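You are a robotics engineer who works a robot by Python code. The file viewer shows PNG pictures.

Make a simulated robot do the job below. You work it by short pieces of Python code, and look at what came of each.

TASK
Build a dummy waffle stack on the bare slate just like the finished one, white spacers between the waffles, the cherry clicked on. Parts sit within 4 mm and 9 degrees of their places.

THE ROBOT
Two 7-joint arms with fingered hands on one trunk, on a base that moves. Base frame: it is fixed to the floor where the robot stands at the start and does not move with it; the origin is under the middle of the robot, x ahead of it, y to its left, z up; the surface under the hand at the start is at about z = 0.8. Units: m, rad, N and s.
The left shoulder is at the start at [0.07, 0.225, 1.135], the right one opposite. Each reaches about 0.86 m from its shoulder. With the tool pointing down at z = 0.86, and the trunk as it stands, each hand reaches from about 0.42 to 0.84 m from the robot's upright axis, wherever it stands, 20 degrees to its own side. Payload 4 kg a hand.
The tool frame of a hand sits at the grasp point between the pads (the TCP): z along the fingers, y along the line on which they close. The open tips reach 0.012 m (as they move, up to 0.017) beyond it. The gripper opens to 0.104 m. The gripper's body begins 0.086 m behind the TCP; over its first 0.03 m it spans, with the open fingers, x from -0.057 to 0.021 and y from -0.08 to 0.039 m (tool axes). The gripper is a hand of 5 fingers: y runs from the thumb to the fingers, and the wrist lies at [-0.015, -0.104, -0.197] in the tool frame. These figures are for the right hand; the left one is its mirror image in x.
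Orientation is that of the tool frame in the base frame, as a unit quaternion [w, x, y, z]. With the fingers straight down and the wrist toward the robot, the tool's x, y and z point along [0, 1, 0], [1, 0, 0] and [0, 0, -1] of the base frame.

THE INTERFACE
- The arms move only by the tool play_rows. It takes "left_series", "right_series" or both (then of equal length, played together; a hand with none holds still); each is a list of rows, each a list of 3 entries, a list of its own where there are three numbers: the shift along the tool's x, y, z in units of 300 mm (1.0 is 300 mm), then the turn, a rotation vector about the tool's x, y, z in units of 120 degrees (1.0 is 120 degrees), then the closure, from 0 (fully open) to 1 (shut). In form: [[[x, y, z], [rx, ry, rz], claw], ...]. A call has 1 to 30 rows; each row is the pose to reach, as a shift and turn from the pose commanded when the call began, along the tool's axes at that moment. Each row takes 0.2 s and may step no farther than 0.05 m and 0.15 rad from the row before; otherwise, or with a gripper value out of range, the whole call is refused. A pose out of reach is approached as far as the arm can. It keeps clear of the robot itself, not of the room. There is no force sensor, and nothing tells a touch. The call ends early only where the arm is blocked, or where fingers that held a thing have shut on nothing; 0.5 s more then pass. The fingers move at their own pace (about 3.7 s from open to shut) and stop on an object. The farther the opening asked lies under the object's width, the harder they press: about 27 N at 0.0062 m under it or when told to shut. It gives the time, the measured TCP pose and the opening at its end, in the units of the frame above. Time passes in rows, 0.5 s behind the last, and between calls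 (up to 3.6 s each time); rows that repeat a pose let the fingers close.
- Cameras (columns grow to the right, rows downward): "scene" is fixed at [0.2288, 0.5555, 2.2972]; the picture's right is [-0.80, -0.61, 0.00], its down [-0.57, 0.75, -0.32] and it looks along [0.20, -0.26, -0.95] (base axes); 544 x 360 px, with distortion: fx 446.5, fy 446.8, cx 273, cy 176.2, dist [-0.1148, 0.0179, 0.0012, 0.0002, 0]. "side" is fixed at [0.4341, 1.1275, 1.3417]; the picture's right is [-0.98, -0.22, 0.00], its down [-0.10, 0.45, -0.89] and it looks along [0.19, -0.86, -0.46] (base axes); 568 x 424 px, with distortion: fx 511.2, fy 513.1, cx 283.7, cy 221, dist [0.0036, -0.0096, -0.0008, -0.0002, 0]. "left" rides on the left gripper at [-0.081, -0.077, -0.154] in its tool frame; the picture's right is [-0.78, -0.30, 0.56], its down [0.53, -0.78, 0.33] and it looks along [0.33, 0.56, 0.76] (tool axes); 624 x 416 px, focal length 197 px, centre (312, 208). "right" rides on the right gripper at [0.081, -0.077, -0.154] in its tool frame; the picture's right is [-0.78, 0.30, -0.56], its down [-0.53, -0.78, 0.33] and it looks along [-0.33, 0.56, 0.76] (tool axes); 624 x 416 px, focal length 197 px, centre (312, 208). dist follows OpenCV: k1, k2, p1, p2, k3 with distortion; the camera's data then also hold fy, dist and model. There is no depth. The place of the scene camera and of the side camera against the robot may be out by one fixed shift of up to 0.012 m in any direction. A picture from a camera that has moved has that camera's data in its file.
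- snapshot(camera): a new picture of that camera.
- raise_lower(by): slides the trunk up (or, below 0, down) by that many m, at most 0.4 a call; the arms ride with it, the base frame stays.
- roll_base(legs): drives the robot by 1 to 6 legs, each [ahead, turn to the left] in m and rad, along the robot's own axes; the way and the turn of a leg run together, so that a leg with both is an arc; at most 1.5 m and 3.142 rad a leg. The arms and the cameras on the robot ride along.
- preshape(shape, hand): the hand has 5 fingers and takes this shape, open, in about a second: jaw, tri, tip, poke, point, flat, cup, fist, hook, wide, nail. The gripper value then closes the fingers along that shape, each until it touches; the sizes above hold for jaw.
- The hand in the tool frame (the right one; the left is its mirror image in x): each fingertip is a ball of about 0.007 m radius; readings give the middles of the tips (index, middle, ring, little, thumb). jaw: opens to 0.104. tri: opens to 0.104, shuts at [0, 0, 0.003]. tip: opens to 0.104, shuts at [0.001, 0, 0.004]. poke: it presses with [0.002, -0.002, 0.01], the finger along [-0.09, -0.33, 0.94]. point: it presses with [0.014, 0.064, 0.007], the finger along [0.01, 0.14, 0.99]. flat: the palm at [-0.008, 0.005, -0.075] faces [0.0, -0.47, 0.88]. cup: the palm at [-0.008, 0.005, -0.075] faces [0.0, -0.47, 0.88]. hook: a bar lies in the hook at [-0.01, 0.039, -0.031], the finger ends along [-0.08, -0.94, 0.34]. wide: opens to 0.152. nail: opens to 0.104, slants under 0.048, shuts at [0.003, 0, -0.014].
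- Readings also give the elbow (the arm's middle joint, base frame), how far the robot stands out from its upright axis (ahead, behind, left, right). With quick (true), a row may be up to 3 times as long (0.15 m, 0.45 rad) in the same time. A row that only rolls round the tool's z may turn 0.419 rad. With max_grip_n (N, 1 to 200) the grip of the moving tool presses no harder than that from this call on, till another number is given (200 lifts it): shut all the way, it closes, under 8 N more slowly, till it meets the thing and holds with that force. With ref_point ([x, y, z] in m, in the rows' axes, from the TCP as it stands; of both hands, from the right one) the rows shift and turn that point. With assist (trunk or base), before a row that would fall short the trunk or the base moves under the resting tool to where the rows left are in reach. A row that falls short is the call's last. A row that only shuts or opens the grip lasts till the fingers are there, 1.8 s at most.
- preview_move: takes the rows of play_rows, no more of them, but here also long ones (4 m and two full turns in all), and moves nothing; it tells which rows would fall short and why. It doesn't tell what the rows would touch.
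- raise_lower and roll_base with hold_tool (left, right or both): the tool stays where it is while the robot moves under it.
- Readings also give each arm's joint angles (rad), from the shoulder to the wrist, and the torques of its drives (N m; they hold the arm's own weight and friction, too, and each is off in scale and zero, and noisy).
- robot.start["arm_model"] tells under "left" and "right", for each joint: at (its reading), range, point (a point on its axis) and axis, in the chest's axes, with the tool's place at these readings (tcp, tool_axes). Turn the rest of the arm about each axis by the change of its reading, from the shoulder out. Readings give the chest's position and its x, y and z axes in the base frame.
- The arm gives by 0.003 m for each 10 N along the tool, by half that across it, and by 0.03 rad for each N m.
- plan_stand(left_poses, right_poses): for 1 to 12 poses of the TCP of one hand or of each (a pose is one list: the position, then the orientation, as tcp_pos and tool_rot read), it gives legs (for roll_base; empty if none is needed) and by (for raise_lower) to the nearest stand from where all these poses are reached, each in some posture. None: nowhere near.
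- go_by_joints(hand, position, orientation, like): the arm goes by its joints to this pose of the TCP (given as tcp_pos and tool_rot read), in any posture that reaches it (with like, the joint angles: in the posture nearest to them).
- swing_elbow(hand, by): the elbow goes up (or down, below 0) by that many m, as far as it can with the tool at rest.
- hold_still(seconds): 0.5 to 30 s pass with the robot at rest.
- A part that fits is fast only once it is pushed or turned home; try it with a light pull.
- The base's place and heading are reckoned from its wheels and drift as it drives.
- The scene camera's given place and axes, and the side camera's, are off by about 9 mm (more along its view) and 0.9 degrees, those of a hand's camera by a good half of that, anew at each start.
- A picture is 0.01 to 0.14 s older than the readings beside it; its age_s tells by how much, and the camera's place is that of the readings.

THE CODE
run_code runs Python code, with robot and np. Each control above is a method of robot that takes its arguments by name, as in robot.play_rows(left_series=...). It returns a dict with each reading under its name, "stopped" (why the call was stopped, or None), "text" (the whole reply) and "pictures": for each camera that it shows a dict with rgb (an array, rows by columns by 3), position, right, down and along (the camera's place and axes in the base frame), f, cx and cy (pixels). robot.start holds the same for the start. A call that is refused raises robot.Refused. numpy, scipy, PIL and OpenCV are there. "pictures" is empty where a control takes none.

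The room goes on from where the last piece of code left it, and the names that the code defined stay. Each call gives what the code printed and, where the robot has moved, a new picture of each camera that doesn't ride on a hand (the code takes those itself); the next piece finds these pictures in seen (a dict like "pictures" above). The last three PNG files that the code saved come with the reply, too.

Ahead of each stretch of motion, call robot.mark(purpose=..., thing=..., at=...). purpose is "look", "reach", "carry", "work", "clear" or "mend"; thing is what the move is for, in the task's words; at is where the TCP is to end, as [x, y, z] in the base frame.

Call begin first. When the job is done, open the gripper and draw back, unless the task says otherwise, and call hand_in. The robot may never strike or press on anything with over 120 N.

Request:
begin()

```text
The code runs in /workdir/runs/start0.
time_s: 0.0
left_tcp_pos: [0.4863, 0.247, 1.0522]
left_tool_rot: [-0.001, 0.707, 0.707, -0.001]
left_opening: 0.1037
left_shape: jaw
left_fingertips: [[-0.006, 0.0582, 0.0029], [0.0113, 0.0587, 0.0037], [0.0276, 0.0599, -0.0003], [0.0433, 0.0569, -0.0196], [-0.0004, -0.0593, 0.0019]]
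left_joint angles: [1.012, 0.782, -0.421, 2.173, 0.969, -2.009, 0.782]
left_joint torques: [13.43, 1.88, 3.75, -0.15, -0.45, 0.58, -0.01]
left_elbow: [0.2837, 0.4526, 1.0243]
right_tcp_pos: [0.4957, -0.1136, 1.1313]
right_tool_rot: [0.0, 0.707, 0.707, 0.0]
right_opening: 0.1036
right_shape: jaw
right_fingertips: [[0.0069, 0.0586, 0.0031], [-0.0111, 0.0595, 0.0039], [-0.0272, 0.0589, 0.0006], [-0.0429, 0.0574, -0.0191], [0.0002, -0.0596, 0.0023]]
right_joint angles: [1.58, 0.539, -0.918, 1.97, 1.145, -2.011, 1.155]
right_joint torques: [14.52, -2.02, 5.7, -0.11, -0.78, 0.52, -0.21]
right_elbow: [0.36, -0.3819, 1.15]
trunk travel left (down, up): [-0.63, 0.31]
robot x, y, heading: [0.002, -0.0019, -0.003]
stands out: [0.572, 0.27, 0.531, 0.457]
chest position: [0.0004, 0.001, 1.1345]
chest axes: [[1.0, 0.0, -0.0002], [0.0, 1.0, -0.0001], [0.0002, 0.0001, 1.0]]
at 0 s; pictures: scene, side
```

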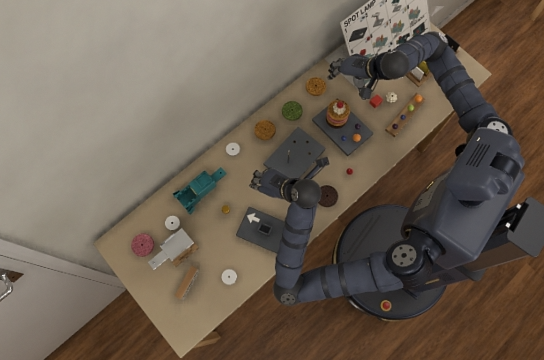

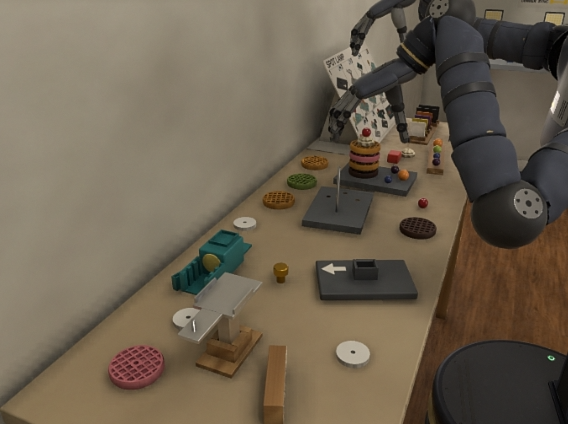

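```python
from PIL import Image
import cv2, json
print(robot.start.keys())
print(robot.start['arm_model'])
P={}
for c in ['scene','side','left','right']:
    r=robot.snapshot(camera=c)
    P[c]=r['pictures'][c]
    print(c,{k:v for k,v in P[c].items() if k!='rgb'})
def crop(p,box,s,name):
    im=Image.fromarray(p['rgb'] if isinstance(p,dict) else p).crop(box)
    im=im.resize((int(im.width*s),int(im.height*s)),Image.BICUBIC); im.save(name)
crop(P['side'],(250,110,460,250),6,'a.png')
crop(P['left'],(0,0,624,416),2,'b.png')
crop(P['right'],(0,0,624,416),2,'c.png')
```

```text
dict_keys(['stopped', 'text', 'time_s', 'left_tcp_pos', 'left_tool_rot', 'left_opening', 'left_shape', 'left_fingertips', 'left_joint angles', 'left_joint torques', 'left_elbow', 'right_tcp_pos', 'right_tool_rot', 'right_opening', 'right_shape', 'right_fingertips', 'right_joint angles', 'right_joint torques', 'right_elbow', 'trunk travel left (down, up)', 'robot x, y, heading', 'stands out', 'chest position', 'chest axes', 'pictures', 'arm_model'])
{'left': {'at': [1.01247, 0.78173, -0.42097, 2.17363, 0.96901, -2.00905, 0.78208], 'range': [[-1.15192, 2.96706], [-0.40143, 2.56563], [-2.56563, 2.56563], [0.03491, 2.51327], [-2.86234, 2.86234], [-2.00713, 2.00713], [-3.00197, 3.00197]], 'point': [[0.0698, 0.1549, 0.0001], [0.0698, 0.2249, 0.0001], [0.1294, 0.2947, -0.0371], [0.283, 0.4516, -0.1115], [0.3268, 0.3966, -0.0387], [0.3812, 0.2621, 0.1142], [0.4143, 0.2621, 0.0702]], 'axis': [[0.0, -1.0, -0.0001], [0.5297, -0.0001, 0.8482], [-0.602, -0.7045, 0.3759], [0.3289, -0.6477, -0.6872], [-0.2581, 0.6383, -0.7252], [-0.5625, -0.7096, -0.4244], [-0.6017, -0.0006, 0.7987]], 'slides': [False, False, False, False, False, False, False], 'tcp': [0.4856, 0.2472, -0.0831], 'tool_axes': [[-0.0005, 1.0, 0.0004],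 [1.0, 0.0005, -0.0001], [-0.0001, 0.0004, -1.0]]}, 'right': {'at': [1.5804, 0.53931, -0.91822, 1.9703, 1.14546, -2.0101, 1.15488], 'range': [[-1.15192, 2.96706], [-0.40143, 2.56563], [-2.56563, 2.56563], [0.03491, 2.51327], [-2.86234, 2.86234], [-2.00713, 2.00713], [-3.00197, 3.00197]], 'point': [[0.0698, -0.1551, 0.0001], [0.0698, -0.2251, 0.0001], [0.1547, -0.2759, 0.0009], [0.361, -0.3809, 0.015], [0.3836, -0.3029, 0.0755], [0.3913, -0.1284, 0.1935], [0.4244, -0.1284, 0.1495]], 'axis': [[0.0, -1.0, -0.0001], [0.0097, 0.0001, -1.0], [0.8581, -0.5135, 0.0083], [-0.3195, -0.5211, 0.7915], [0.0367, 0.8278, 0.5598], [0.7306, -0.4044, 0.5501], [0.6015, -0.0001, -0.7989]], 'slides': [False, False, False, False, False, False, False], 'tcp': [0.4957, -0.1134, -0.0038], 'tool_axes': [[0.0003, 1.0, 0.0001], [1.0, -0.0003, -0.0004], [-0.0004, 0.0001, -1.0]]}}
scene {'position': array([0.2288, 0.5555, 2.2972]), 'right': array([-0.7953, -0.6062,  0.    ]), 'down': array([-0.5736,  0.7525, -0.3235]), 'along': array([ 0.1961, -0.2573, -0.9462]), 'f': 446.5, 'cx': 273.0, 'cy': 176.2, 'fy': 446.8, 'dist': array([-0.1148,  0.0179,  0.0012,  0.0002,  0.    ]), 'model': 'radial', 'age_s': 0.099}
side {'position': array([0.4341, 1.1275, 1.3417]), 'right': array([-0.9756, -0.2194,  0.    ]), 'down': array([-0.102 ,  0.4536, -0.8854]), 'along': array([ 0.1942, -0.8638, -0.4649]), 'f': 511.2, 'cx': 283.7, 'cy': 221.0, 'fy': 513.1, 'dist': array([ 0.0036, -0.0096, -0.0008, -0.0002,  0.    ]), 'model': 'radial', 'age_s': 0.094}
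left {'position': array([0.4081, 0.1648, 1.2061]), 'right': array([-0.2982, -0.7758, -0.5559]), 'down': array([-0.7756,  0.5364, -0.3325]), 'along': array([ 0.5562,  0.3321, -0.7618]), 'f': 196.8, 'cx': 312.0, 'cy': 208.0, 'age_s': 0.123}
right {'position': array([ 0.4188, -0.0319,  1.2854]), 'right': array([ 0.2963, -0.7756,  0.5573]), 'down': array([-0.7768, -0.5353, -0.3319]), 'along': array([ 0.5558, -0.3345, -0.7611]), 'f': 196.8, 'cx': 312.0, 'cy': 208.0, 'age_s': 0.1}
at 0 s; pictures: a.png, b.png, c.png
```

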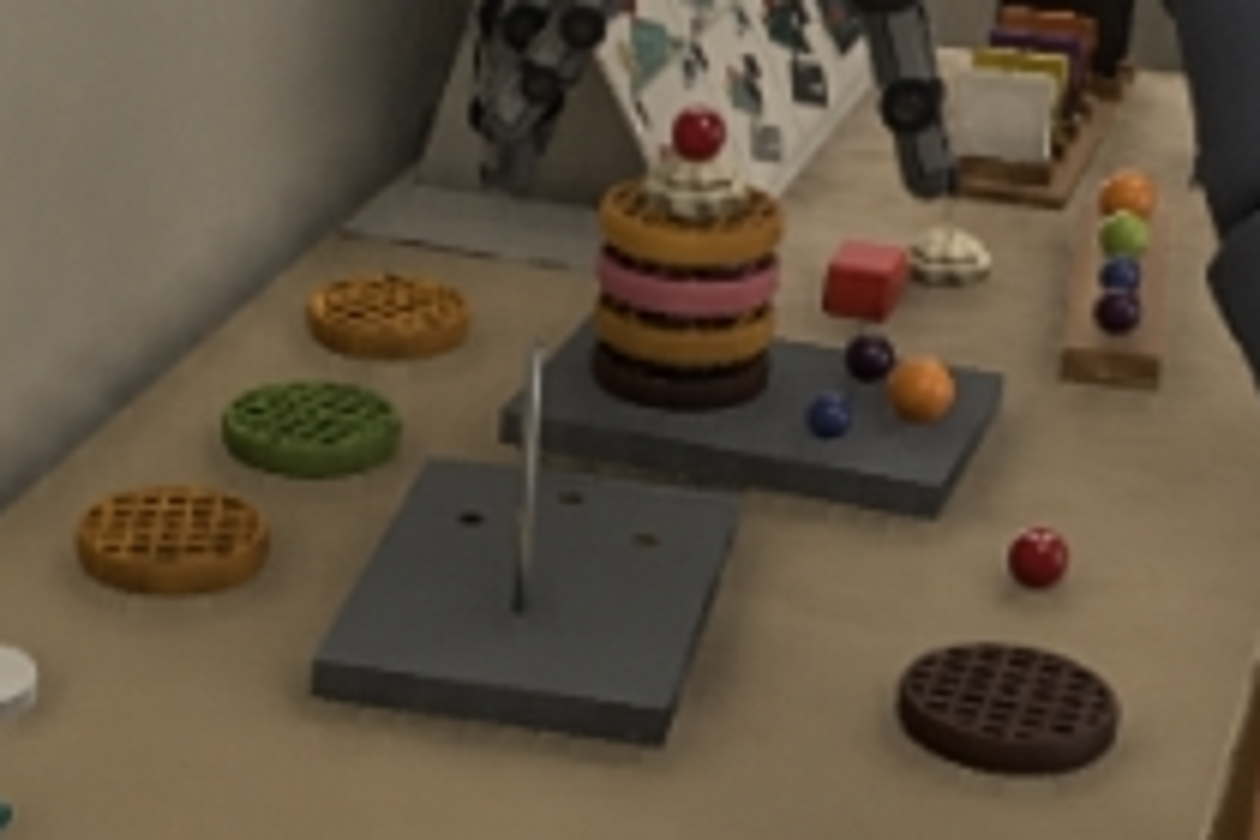

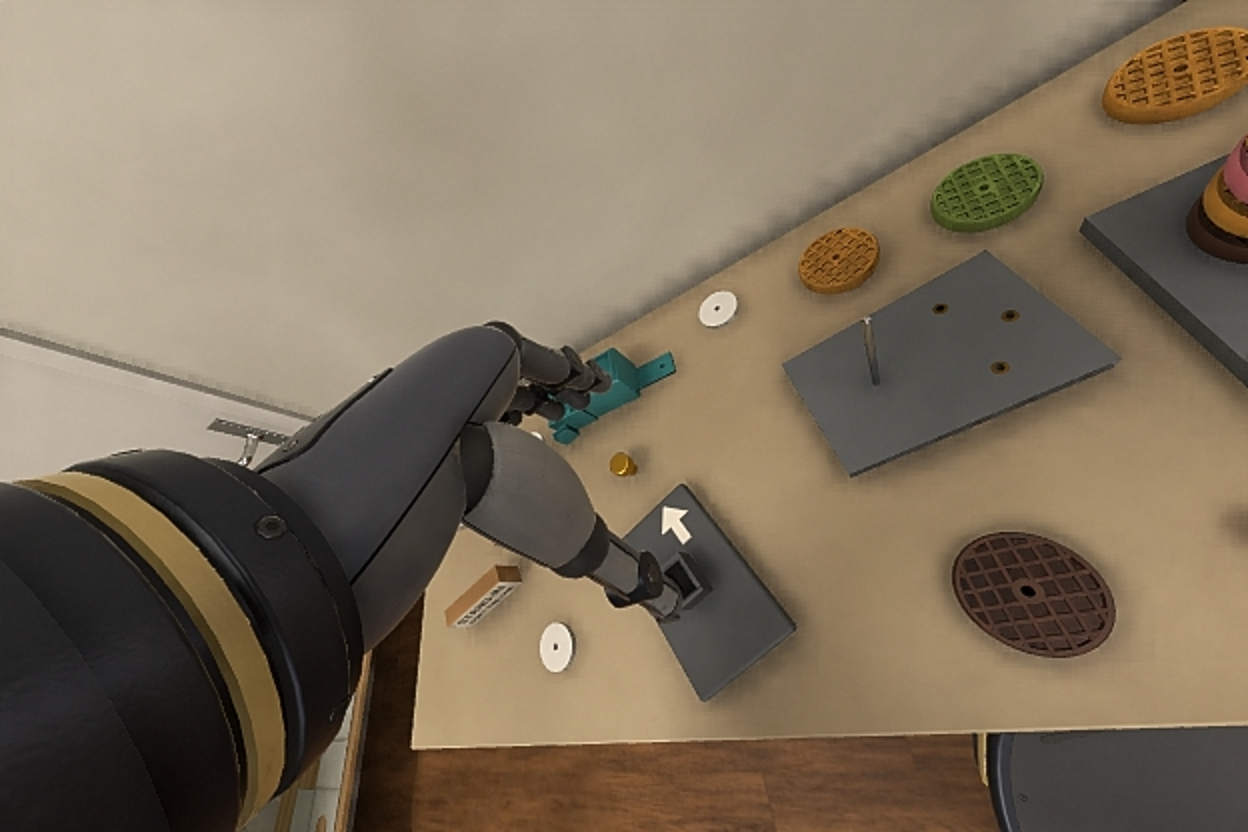

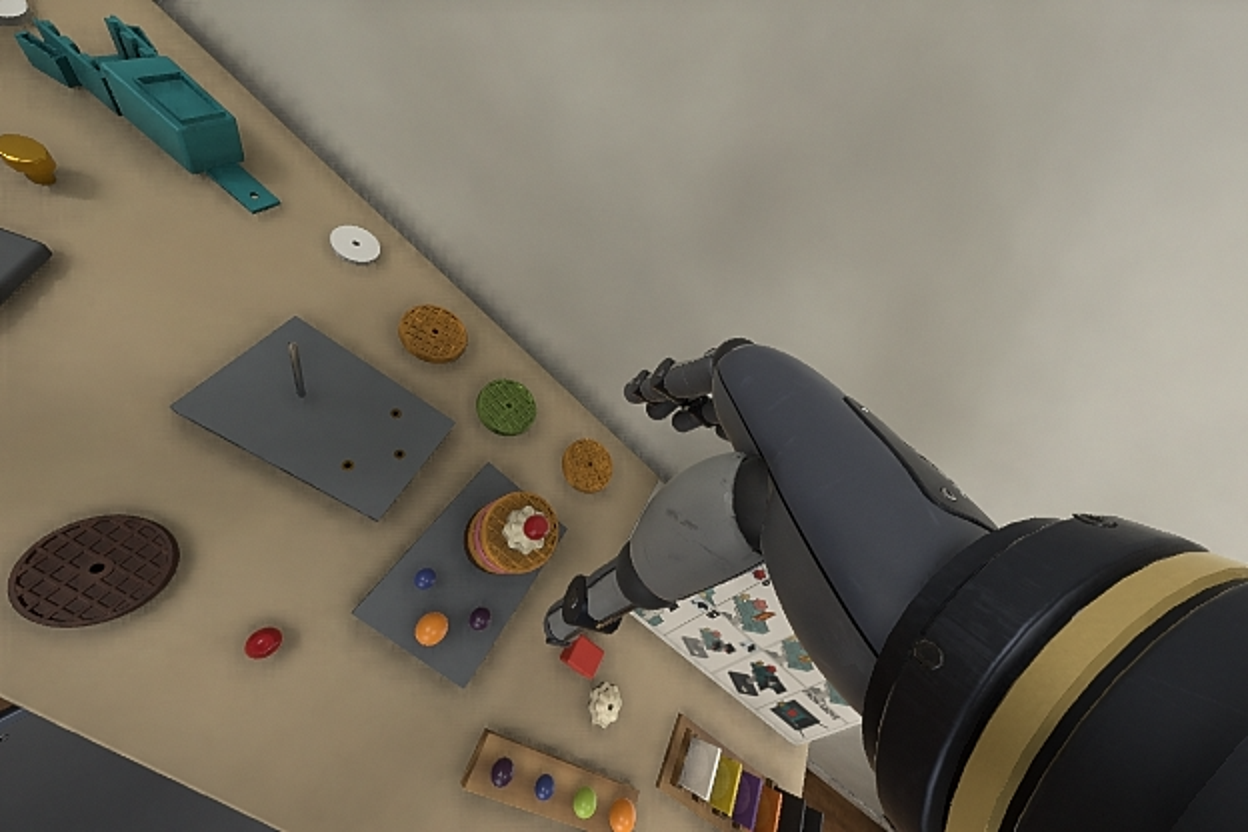

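```python
def avg(c,n=8):
    ims=[]
    for i in range(n):
        p=robot.snapshot(camera=c)['pictures'][c]; ims.append(p['rgb'].astype(float))
    p=dict(p); p['rgb']=np.clip(np.mean(ims,0),0,255).round().astype(np.uint8); return p
import time
t=time.time()
for c in ['scene','side','left','right']: P[c]=avg(c)
print(time.time()-t)
P0=dict(P)
crop(P['side'],(330,115,450,205),11,'a.png')
crop(P['right'],(160,210,340,416),6,'b.png')
crop(P['scene'],(220,50,440,220),6,'c.png')
```

```text
9.001453876495361
at 0 s; pictures: a.png, b.png, c.png
```

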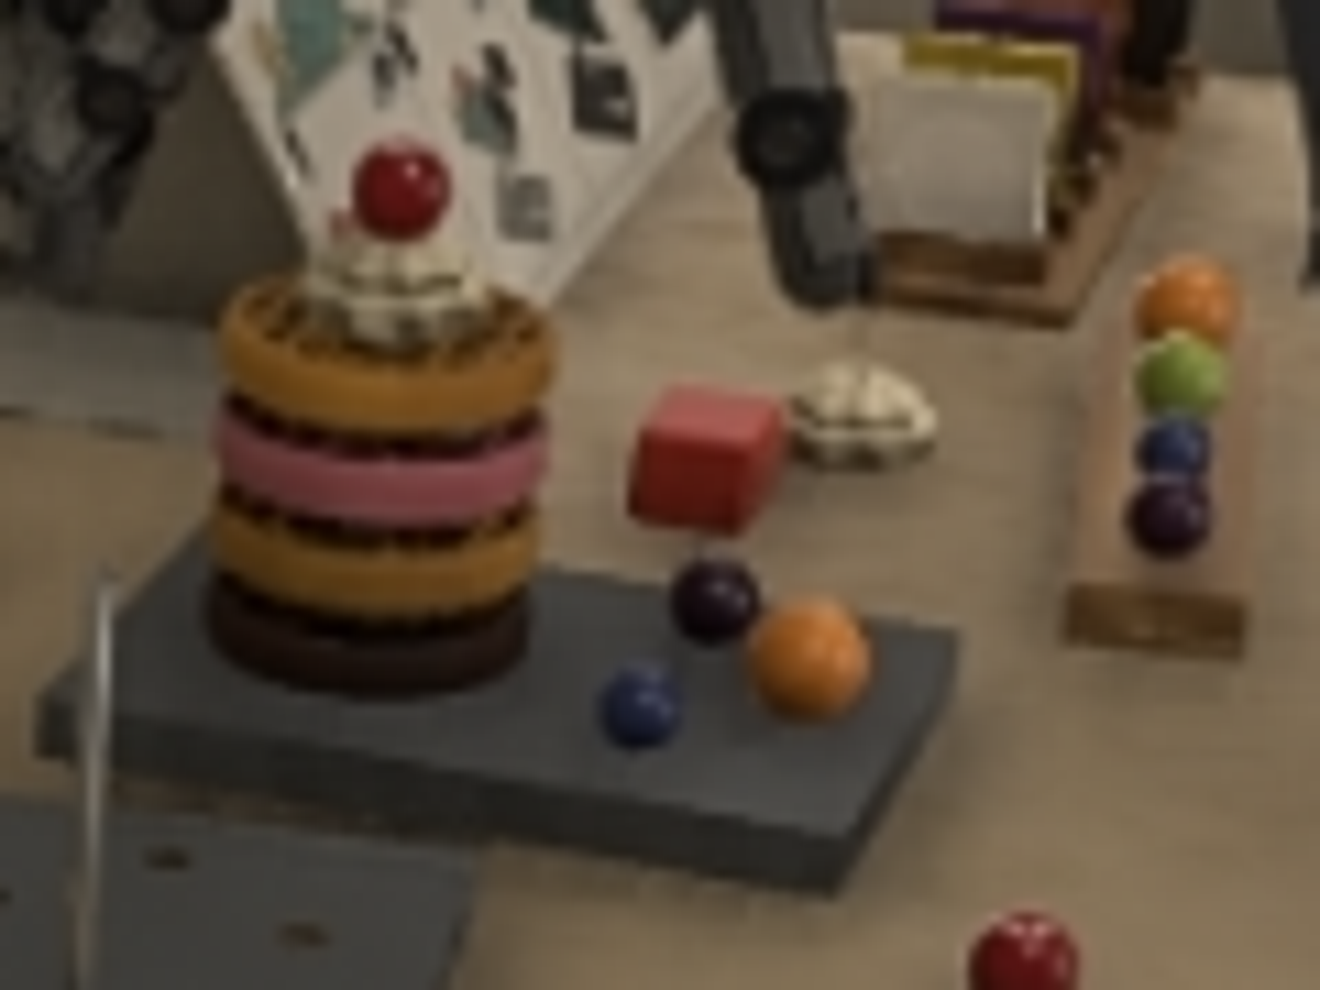

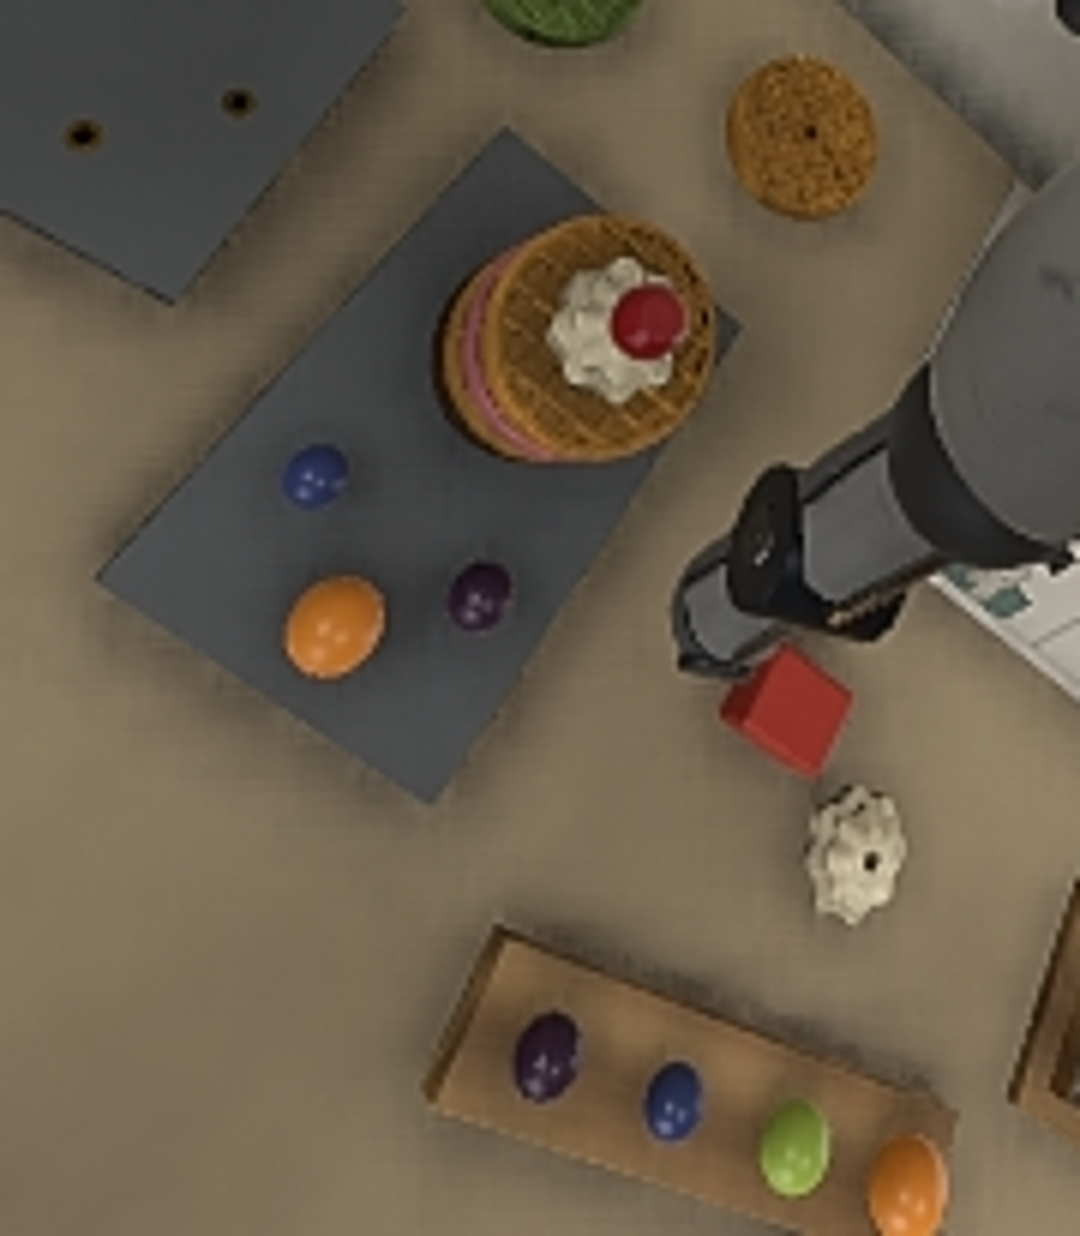

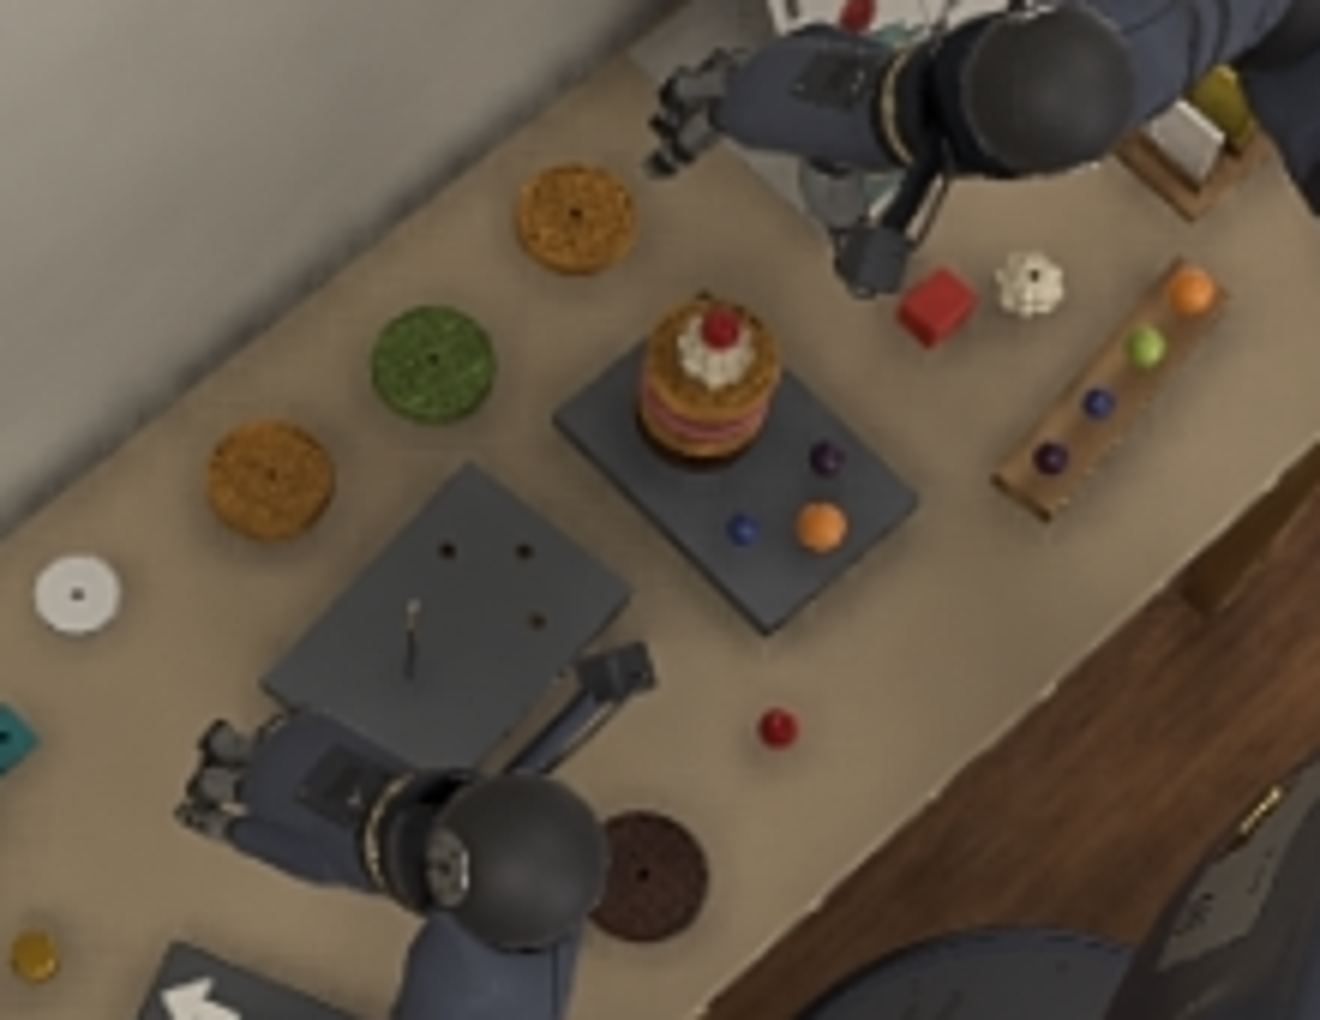

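```python
from scipy.spatial.transform import Rotation as Ro
from PIL import ImageDraw
def crop(p,box,s,name,grid=10,gain=1.0,pts=None):
    a=p['rgb'] if isinstance(p,dict) else p
    if gain!=1: a=(np.clip((a/255.)**(1/gain),0,1)*255).astype(np.uint8)
    im=Image.fromarray(a).crop(box)
    im=im.resize((int(im.width*s),int(im.height*s)),Image.BICUBIC)
    d=ImageDraw.Draw(im)
    if grid:
        for u in range((box[0]//grid+1)*grid,box[2],grid):
            X=(u+0.5-box[0])*s; d.line([X,0,X,8],fill=(255,255,0)); d.text((X+2,8),str(u),fill=(255,255,0))
        for v in range((box[1]//grid+1)*grid,box[3],grid):
            Y=(v+0.5-box[1])*s; d.line([0,Y,8,Y],fill=(255,255,0)); d.text((10,Y-5),str(v),fill=(255,255,0))
    if pts is not None:
        for q in pts:
            X=(q[0]+0.5-box[0])*s;Y=(q[1]+0.5-box[1])*s
            d.ellipse([X-1.2,Y-1.2,X+1.2,Y+1.2],fill=(0,255,255))
    im.save(name)
crop(P['side'],(90,200,450,424),3.6,'a.png',20)
crop(P['scene'],(90,130,300,330),6,'b.png')
crop(P['left'],(330,0,624,340),4,'c.png',gain=1.3)
```

```text
at 0 s; pictures: a.png, b.png, c.png
```

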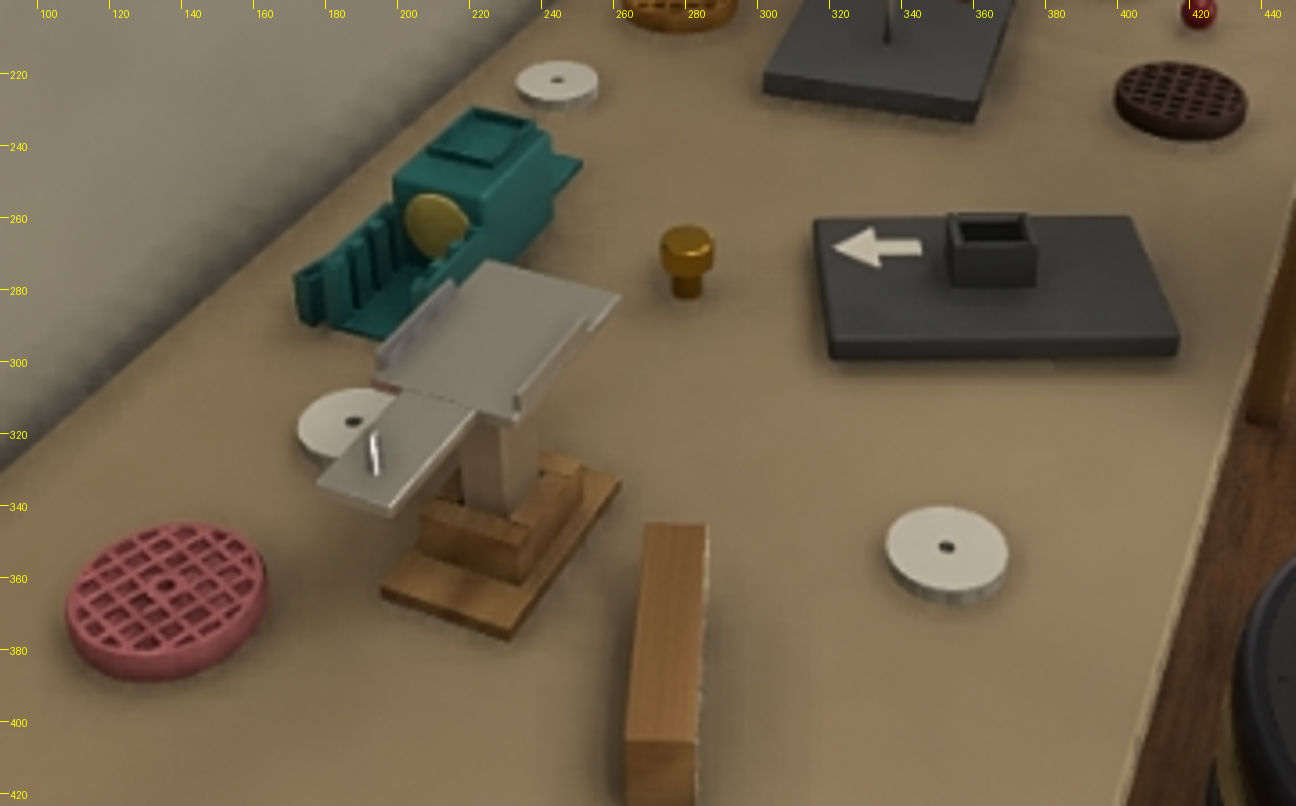

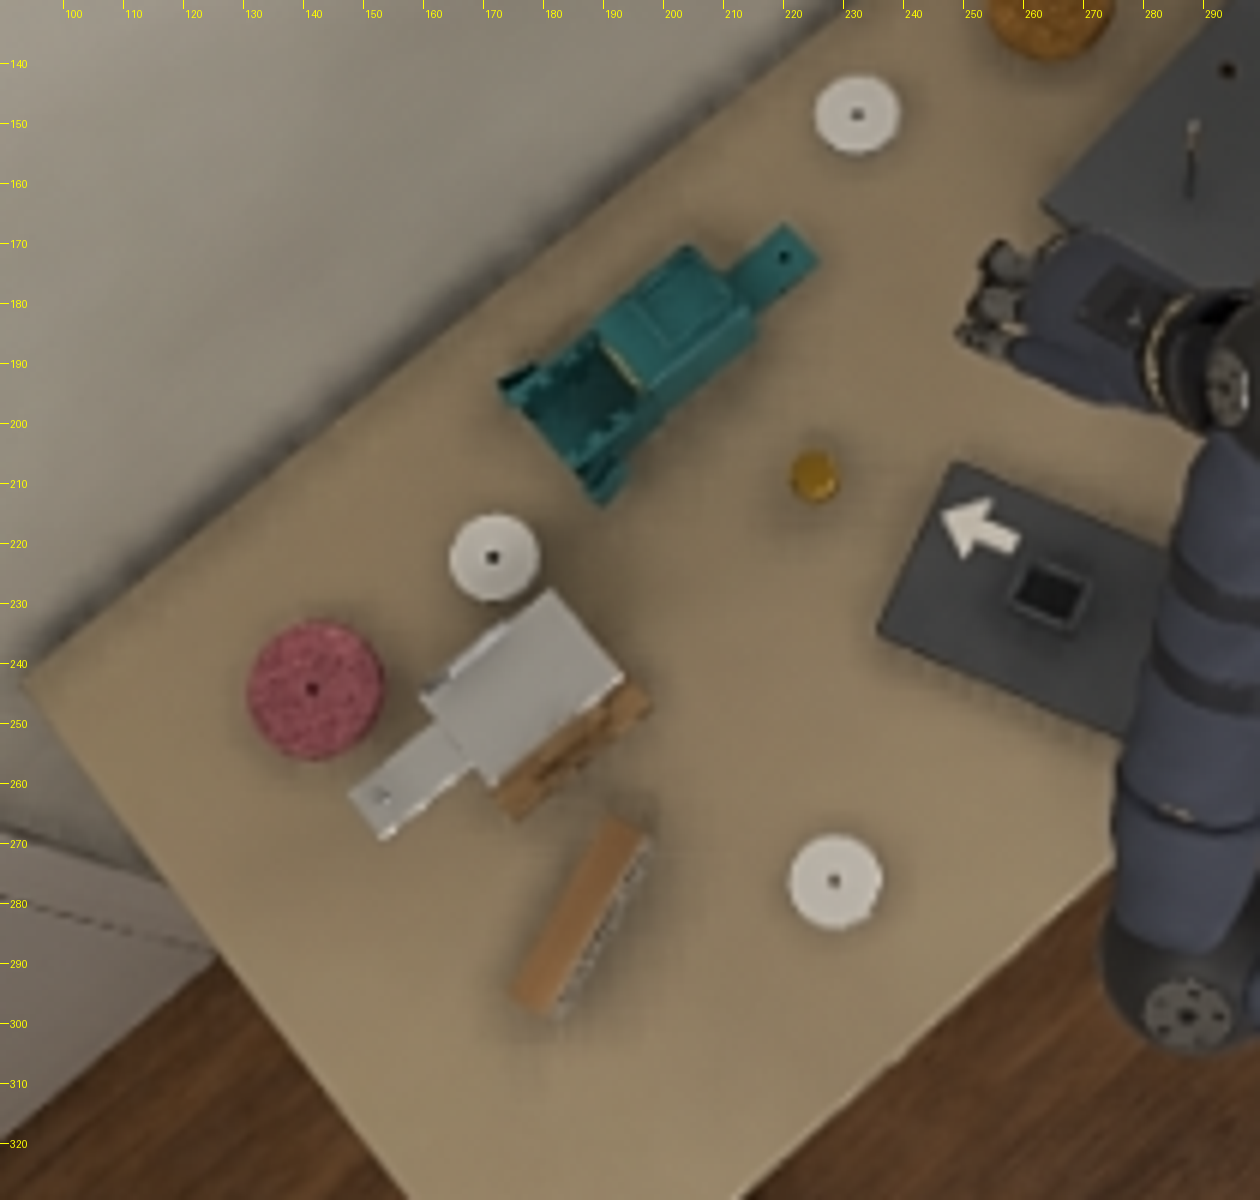

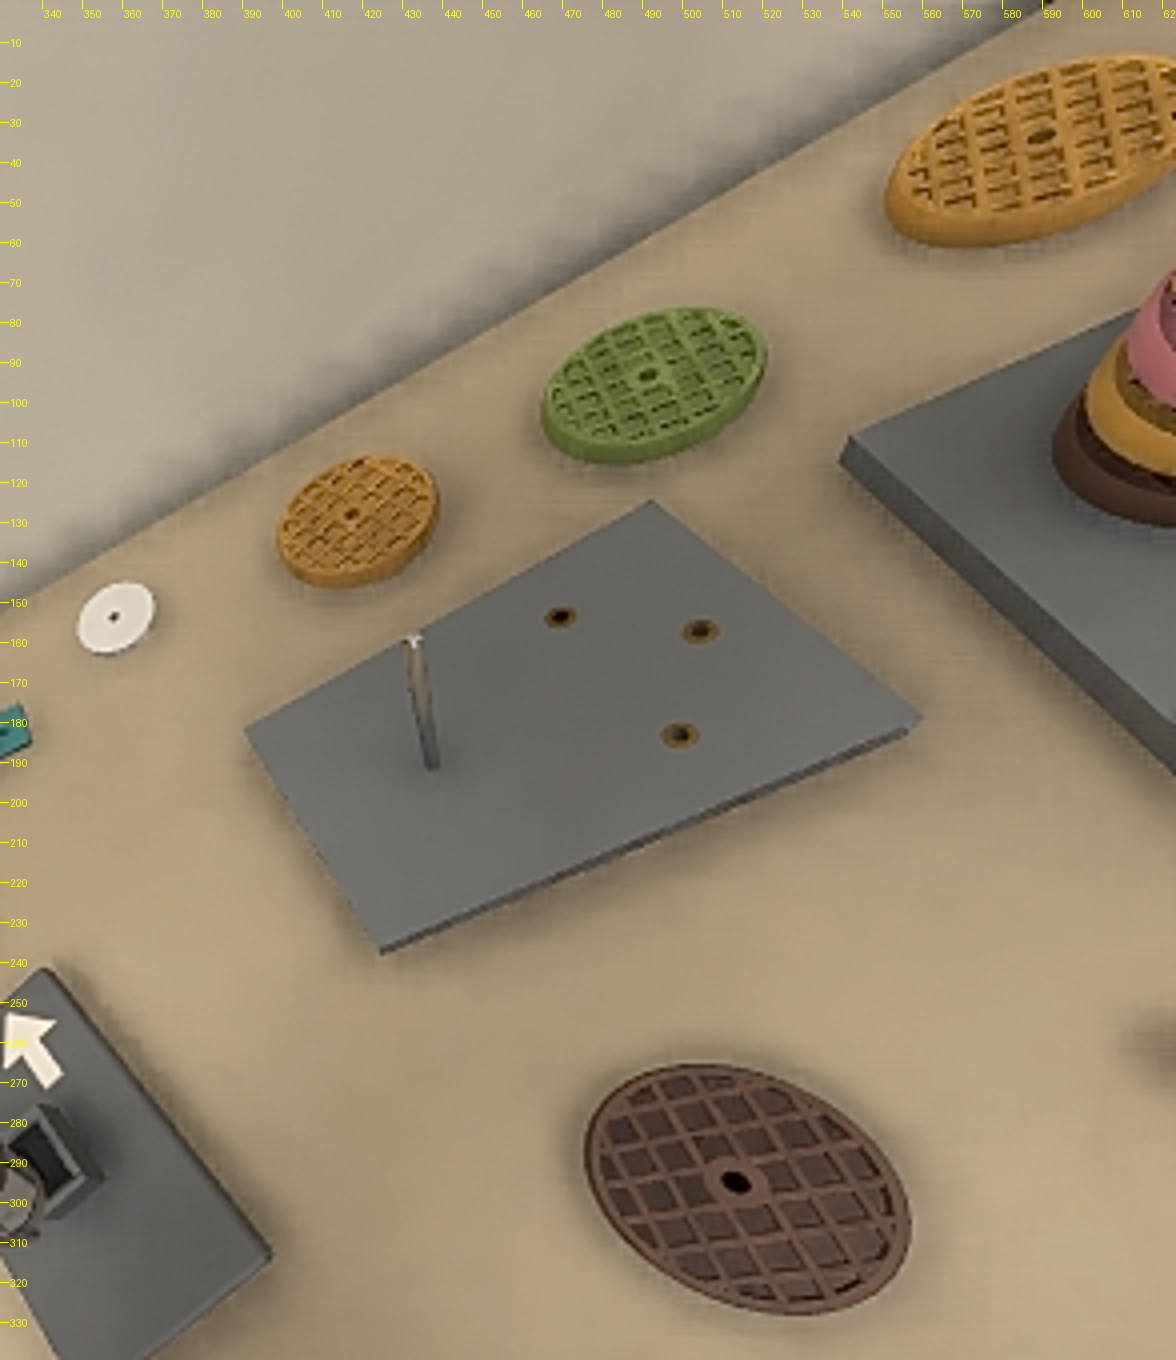

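```python
crop(P['right'],(0,100,320,350),4,'a.png',gain=1.3)
crop(P['side'],(225,120,455,250),6,'b.png',gain=1.3)
crop(P['left'],(200,160,410,380),5,'c.png',gain=1.3)
```

```text
at 0 s; pictures: a.png, b.png, c.png
```

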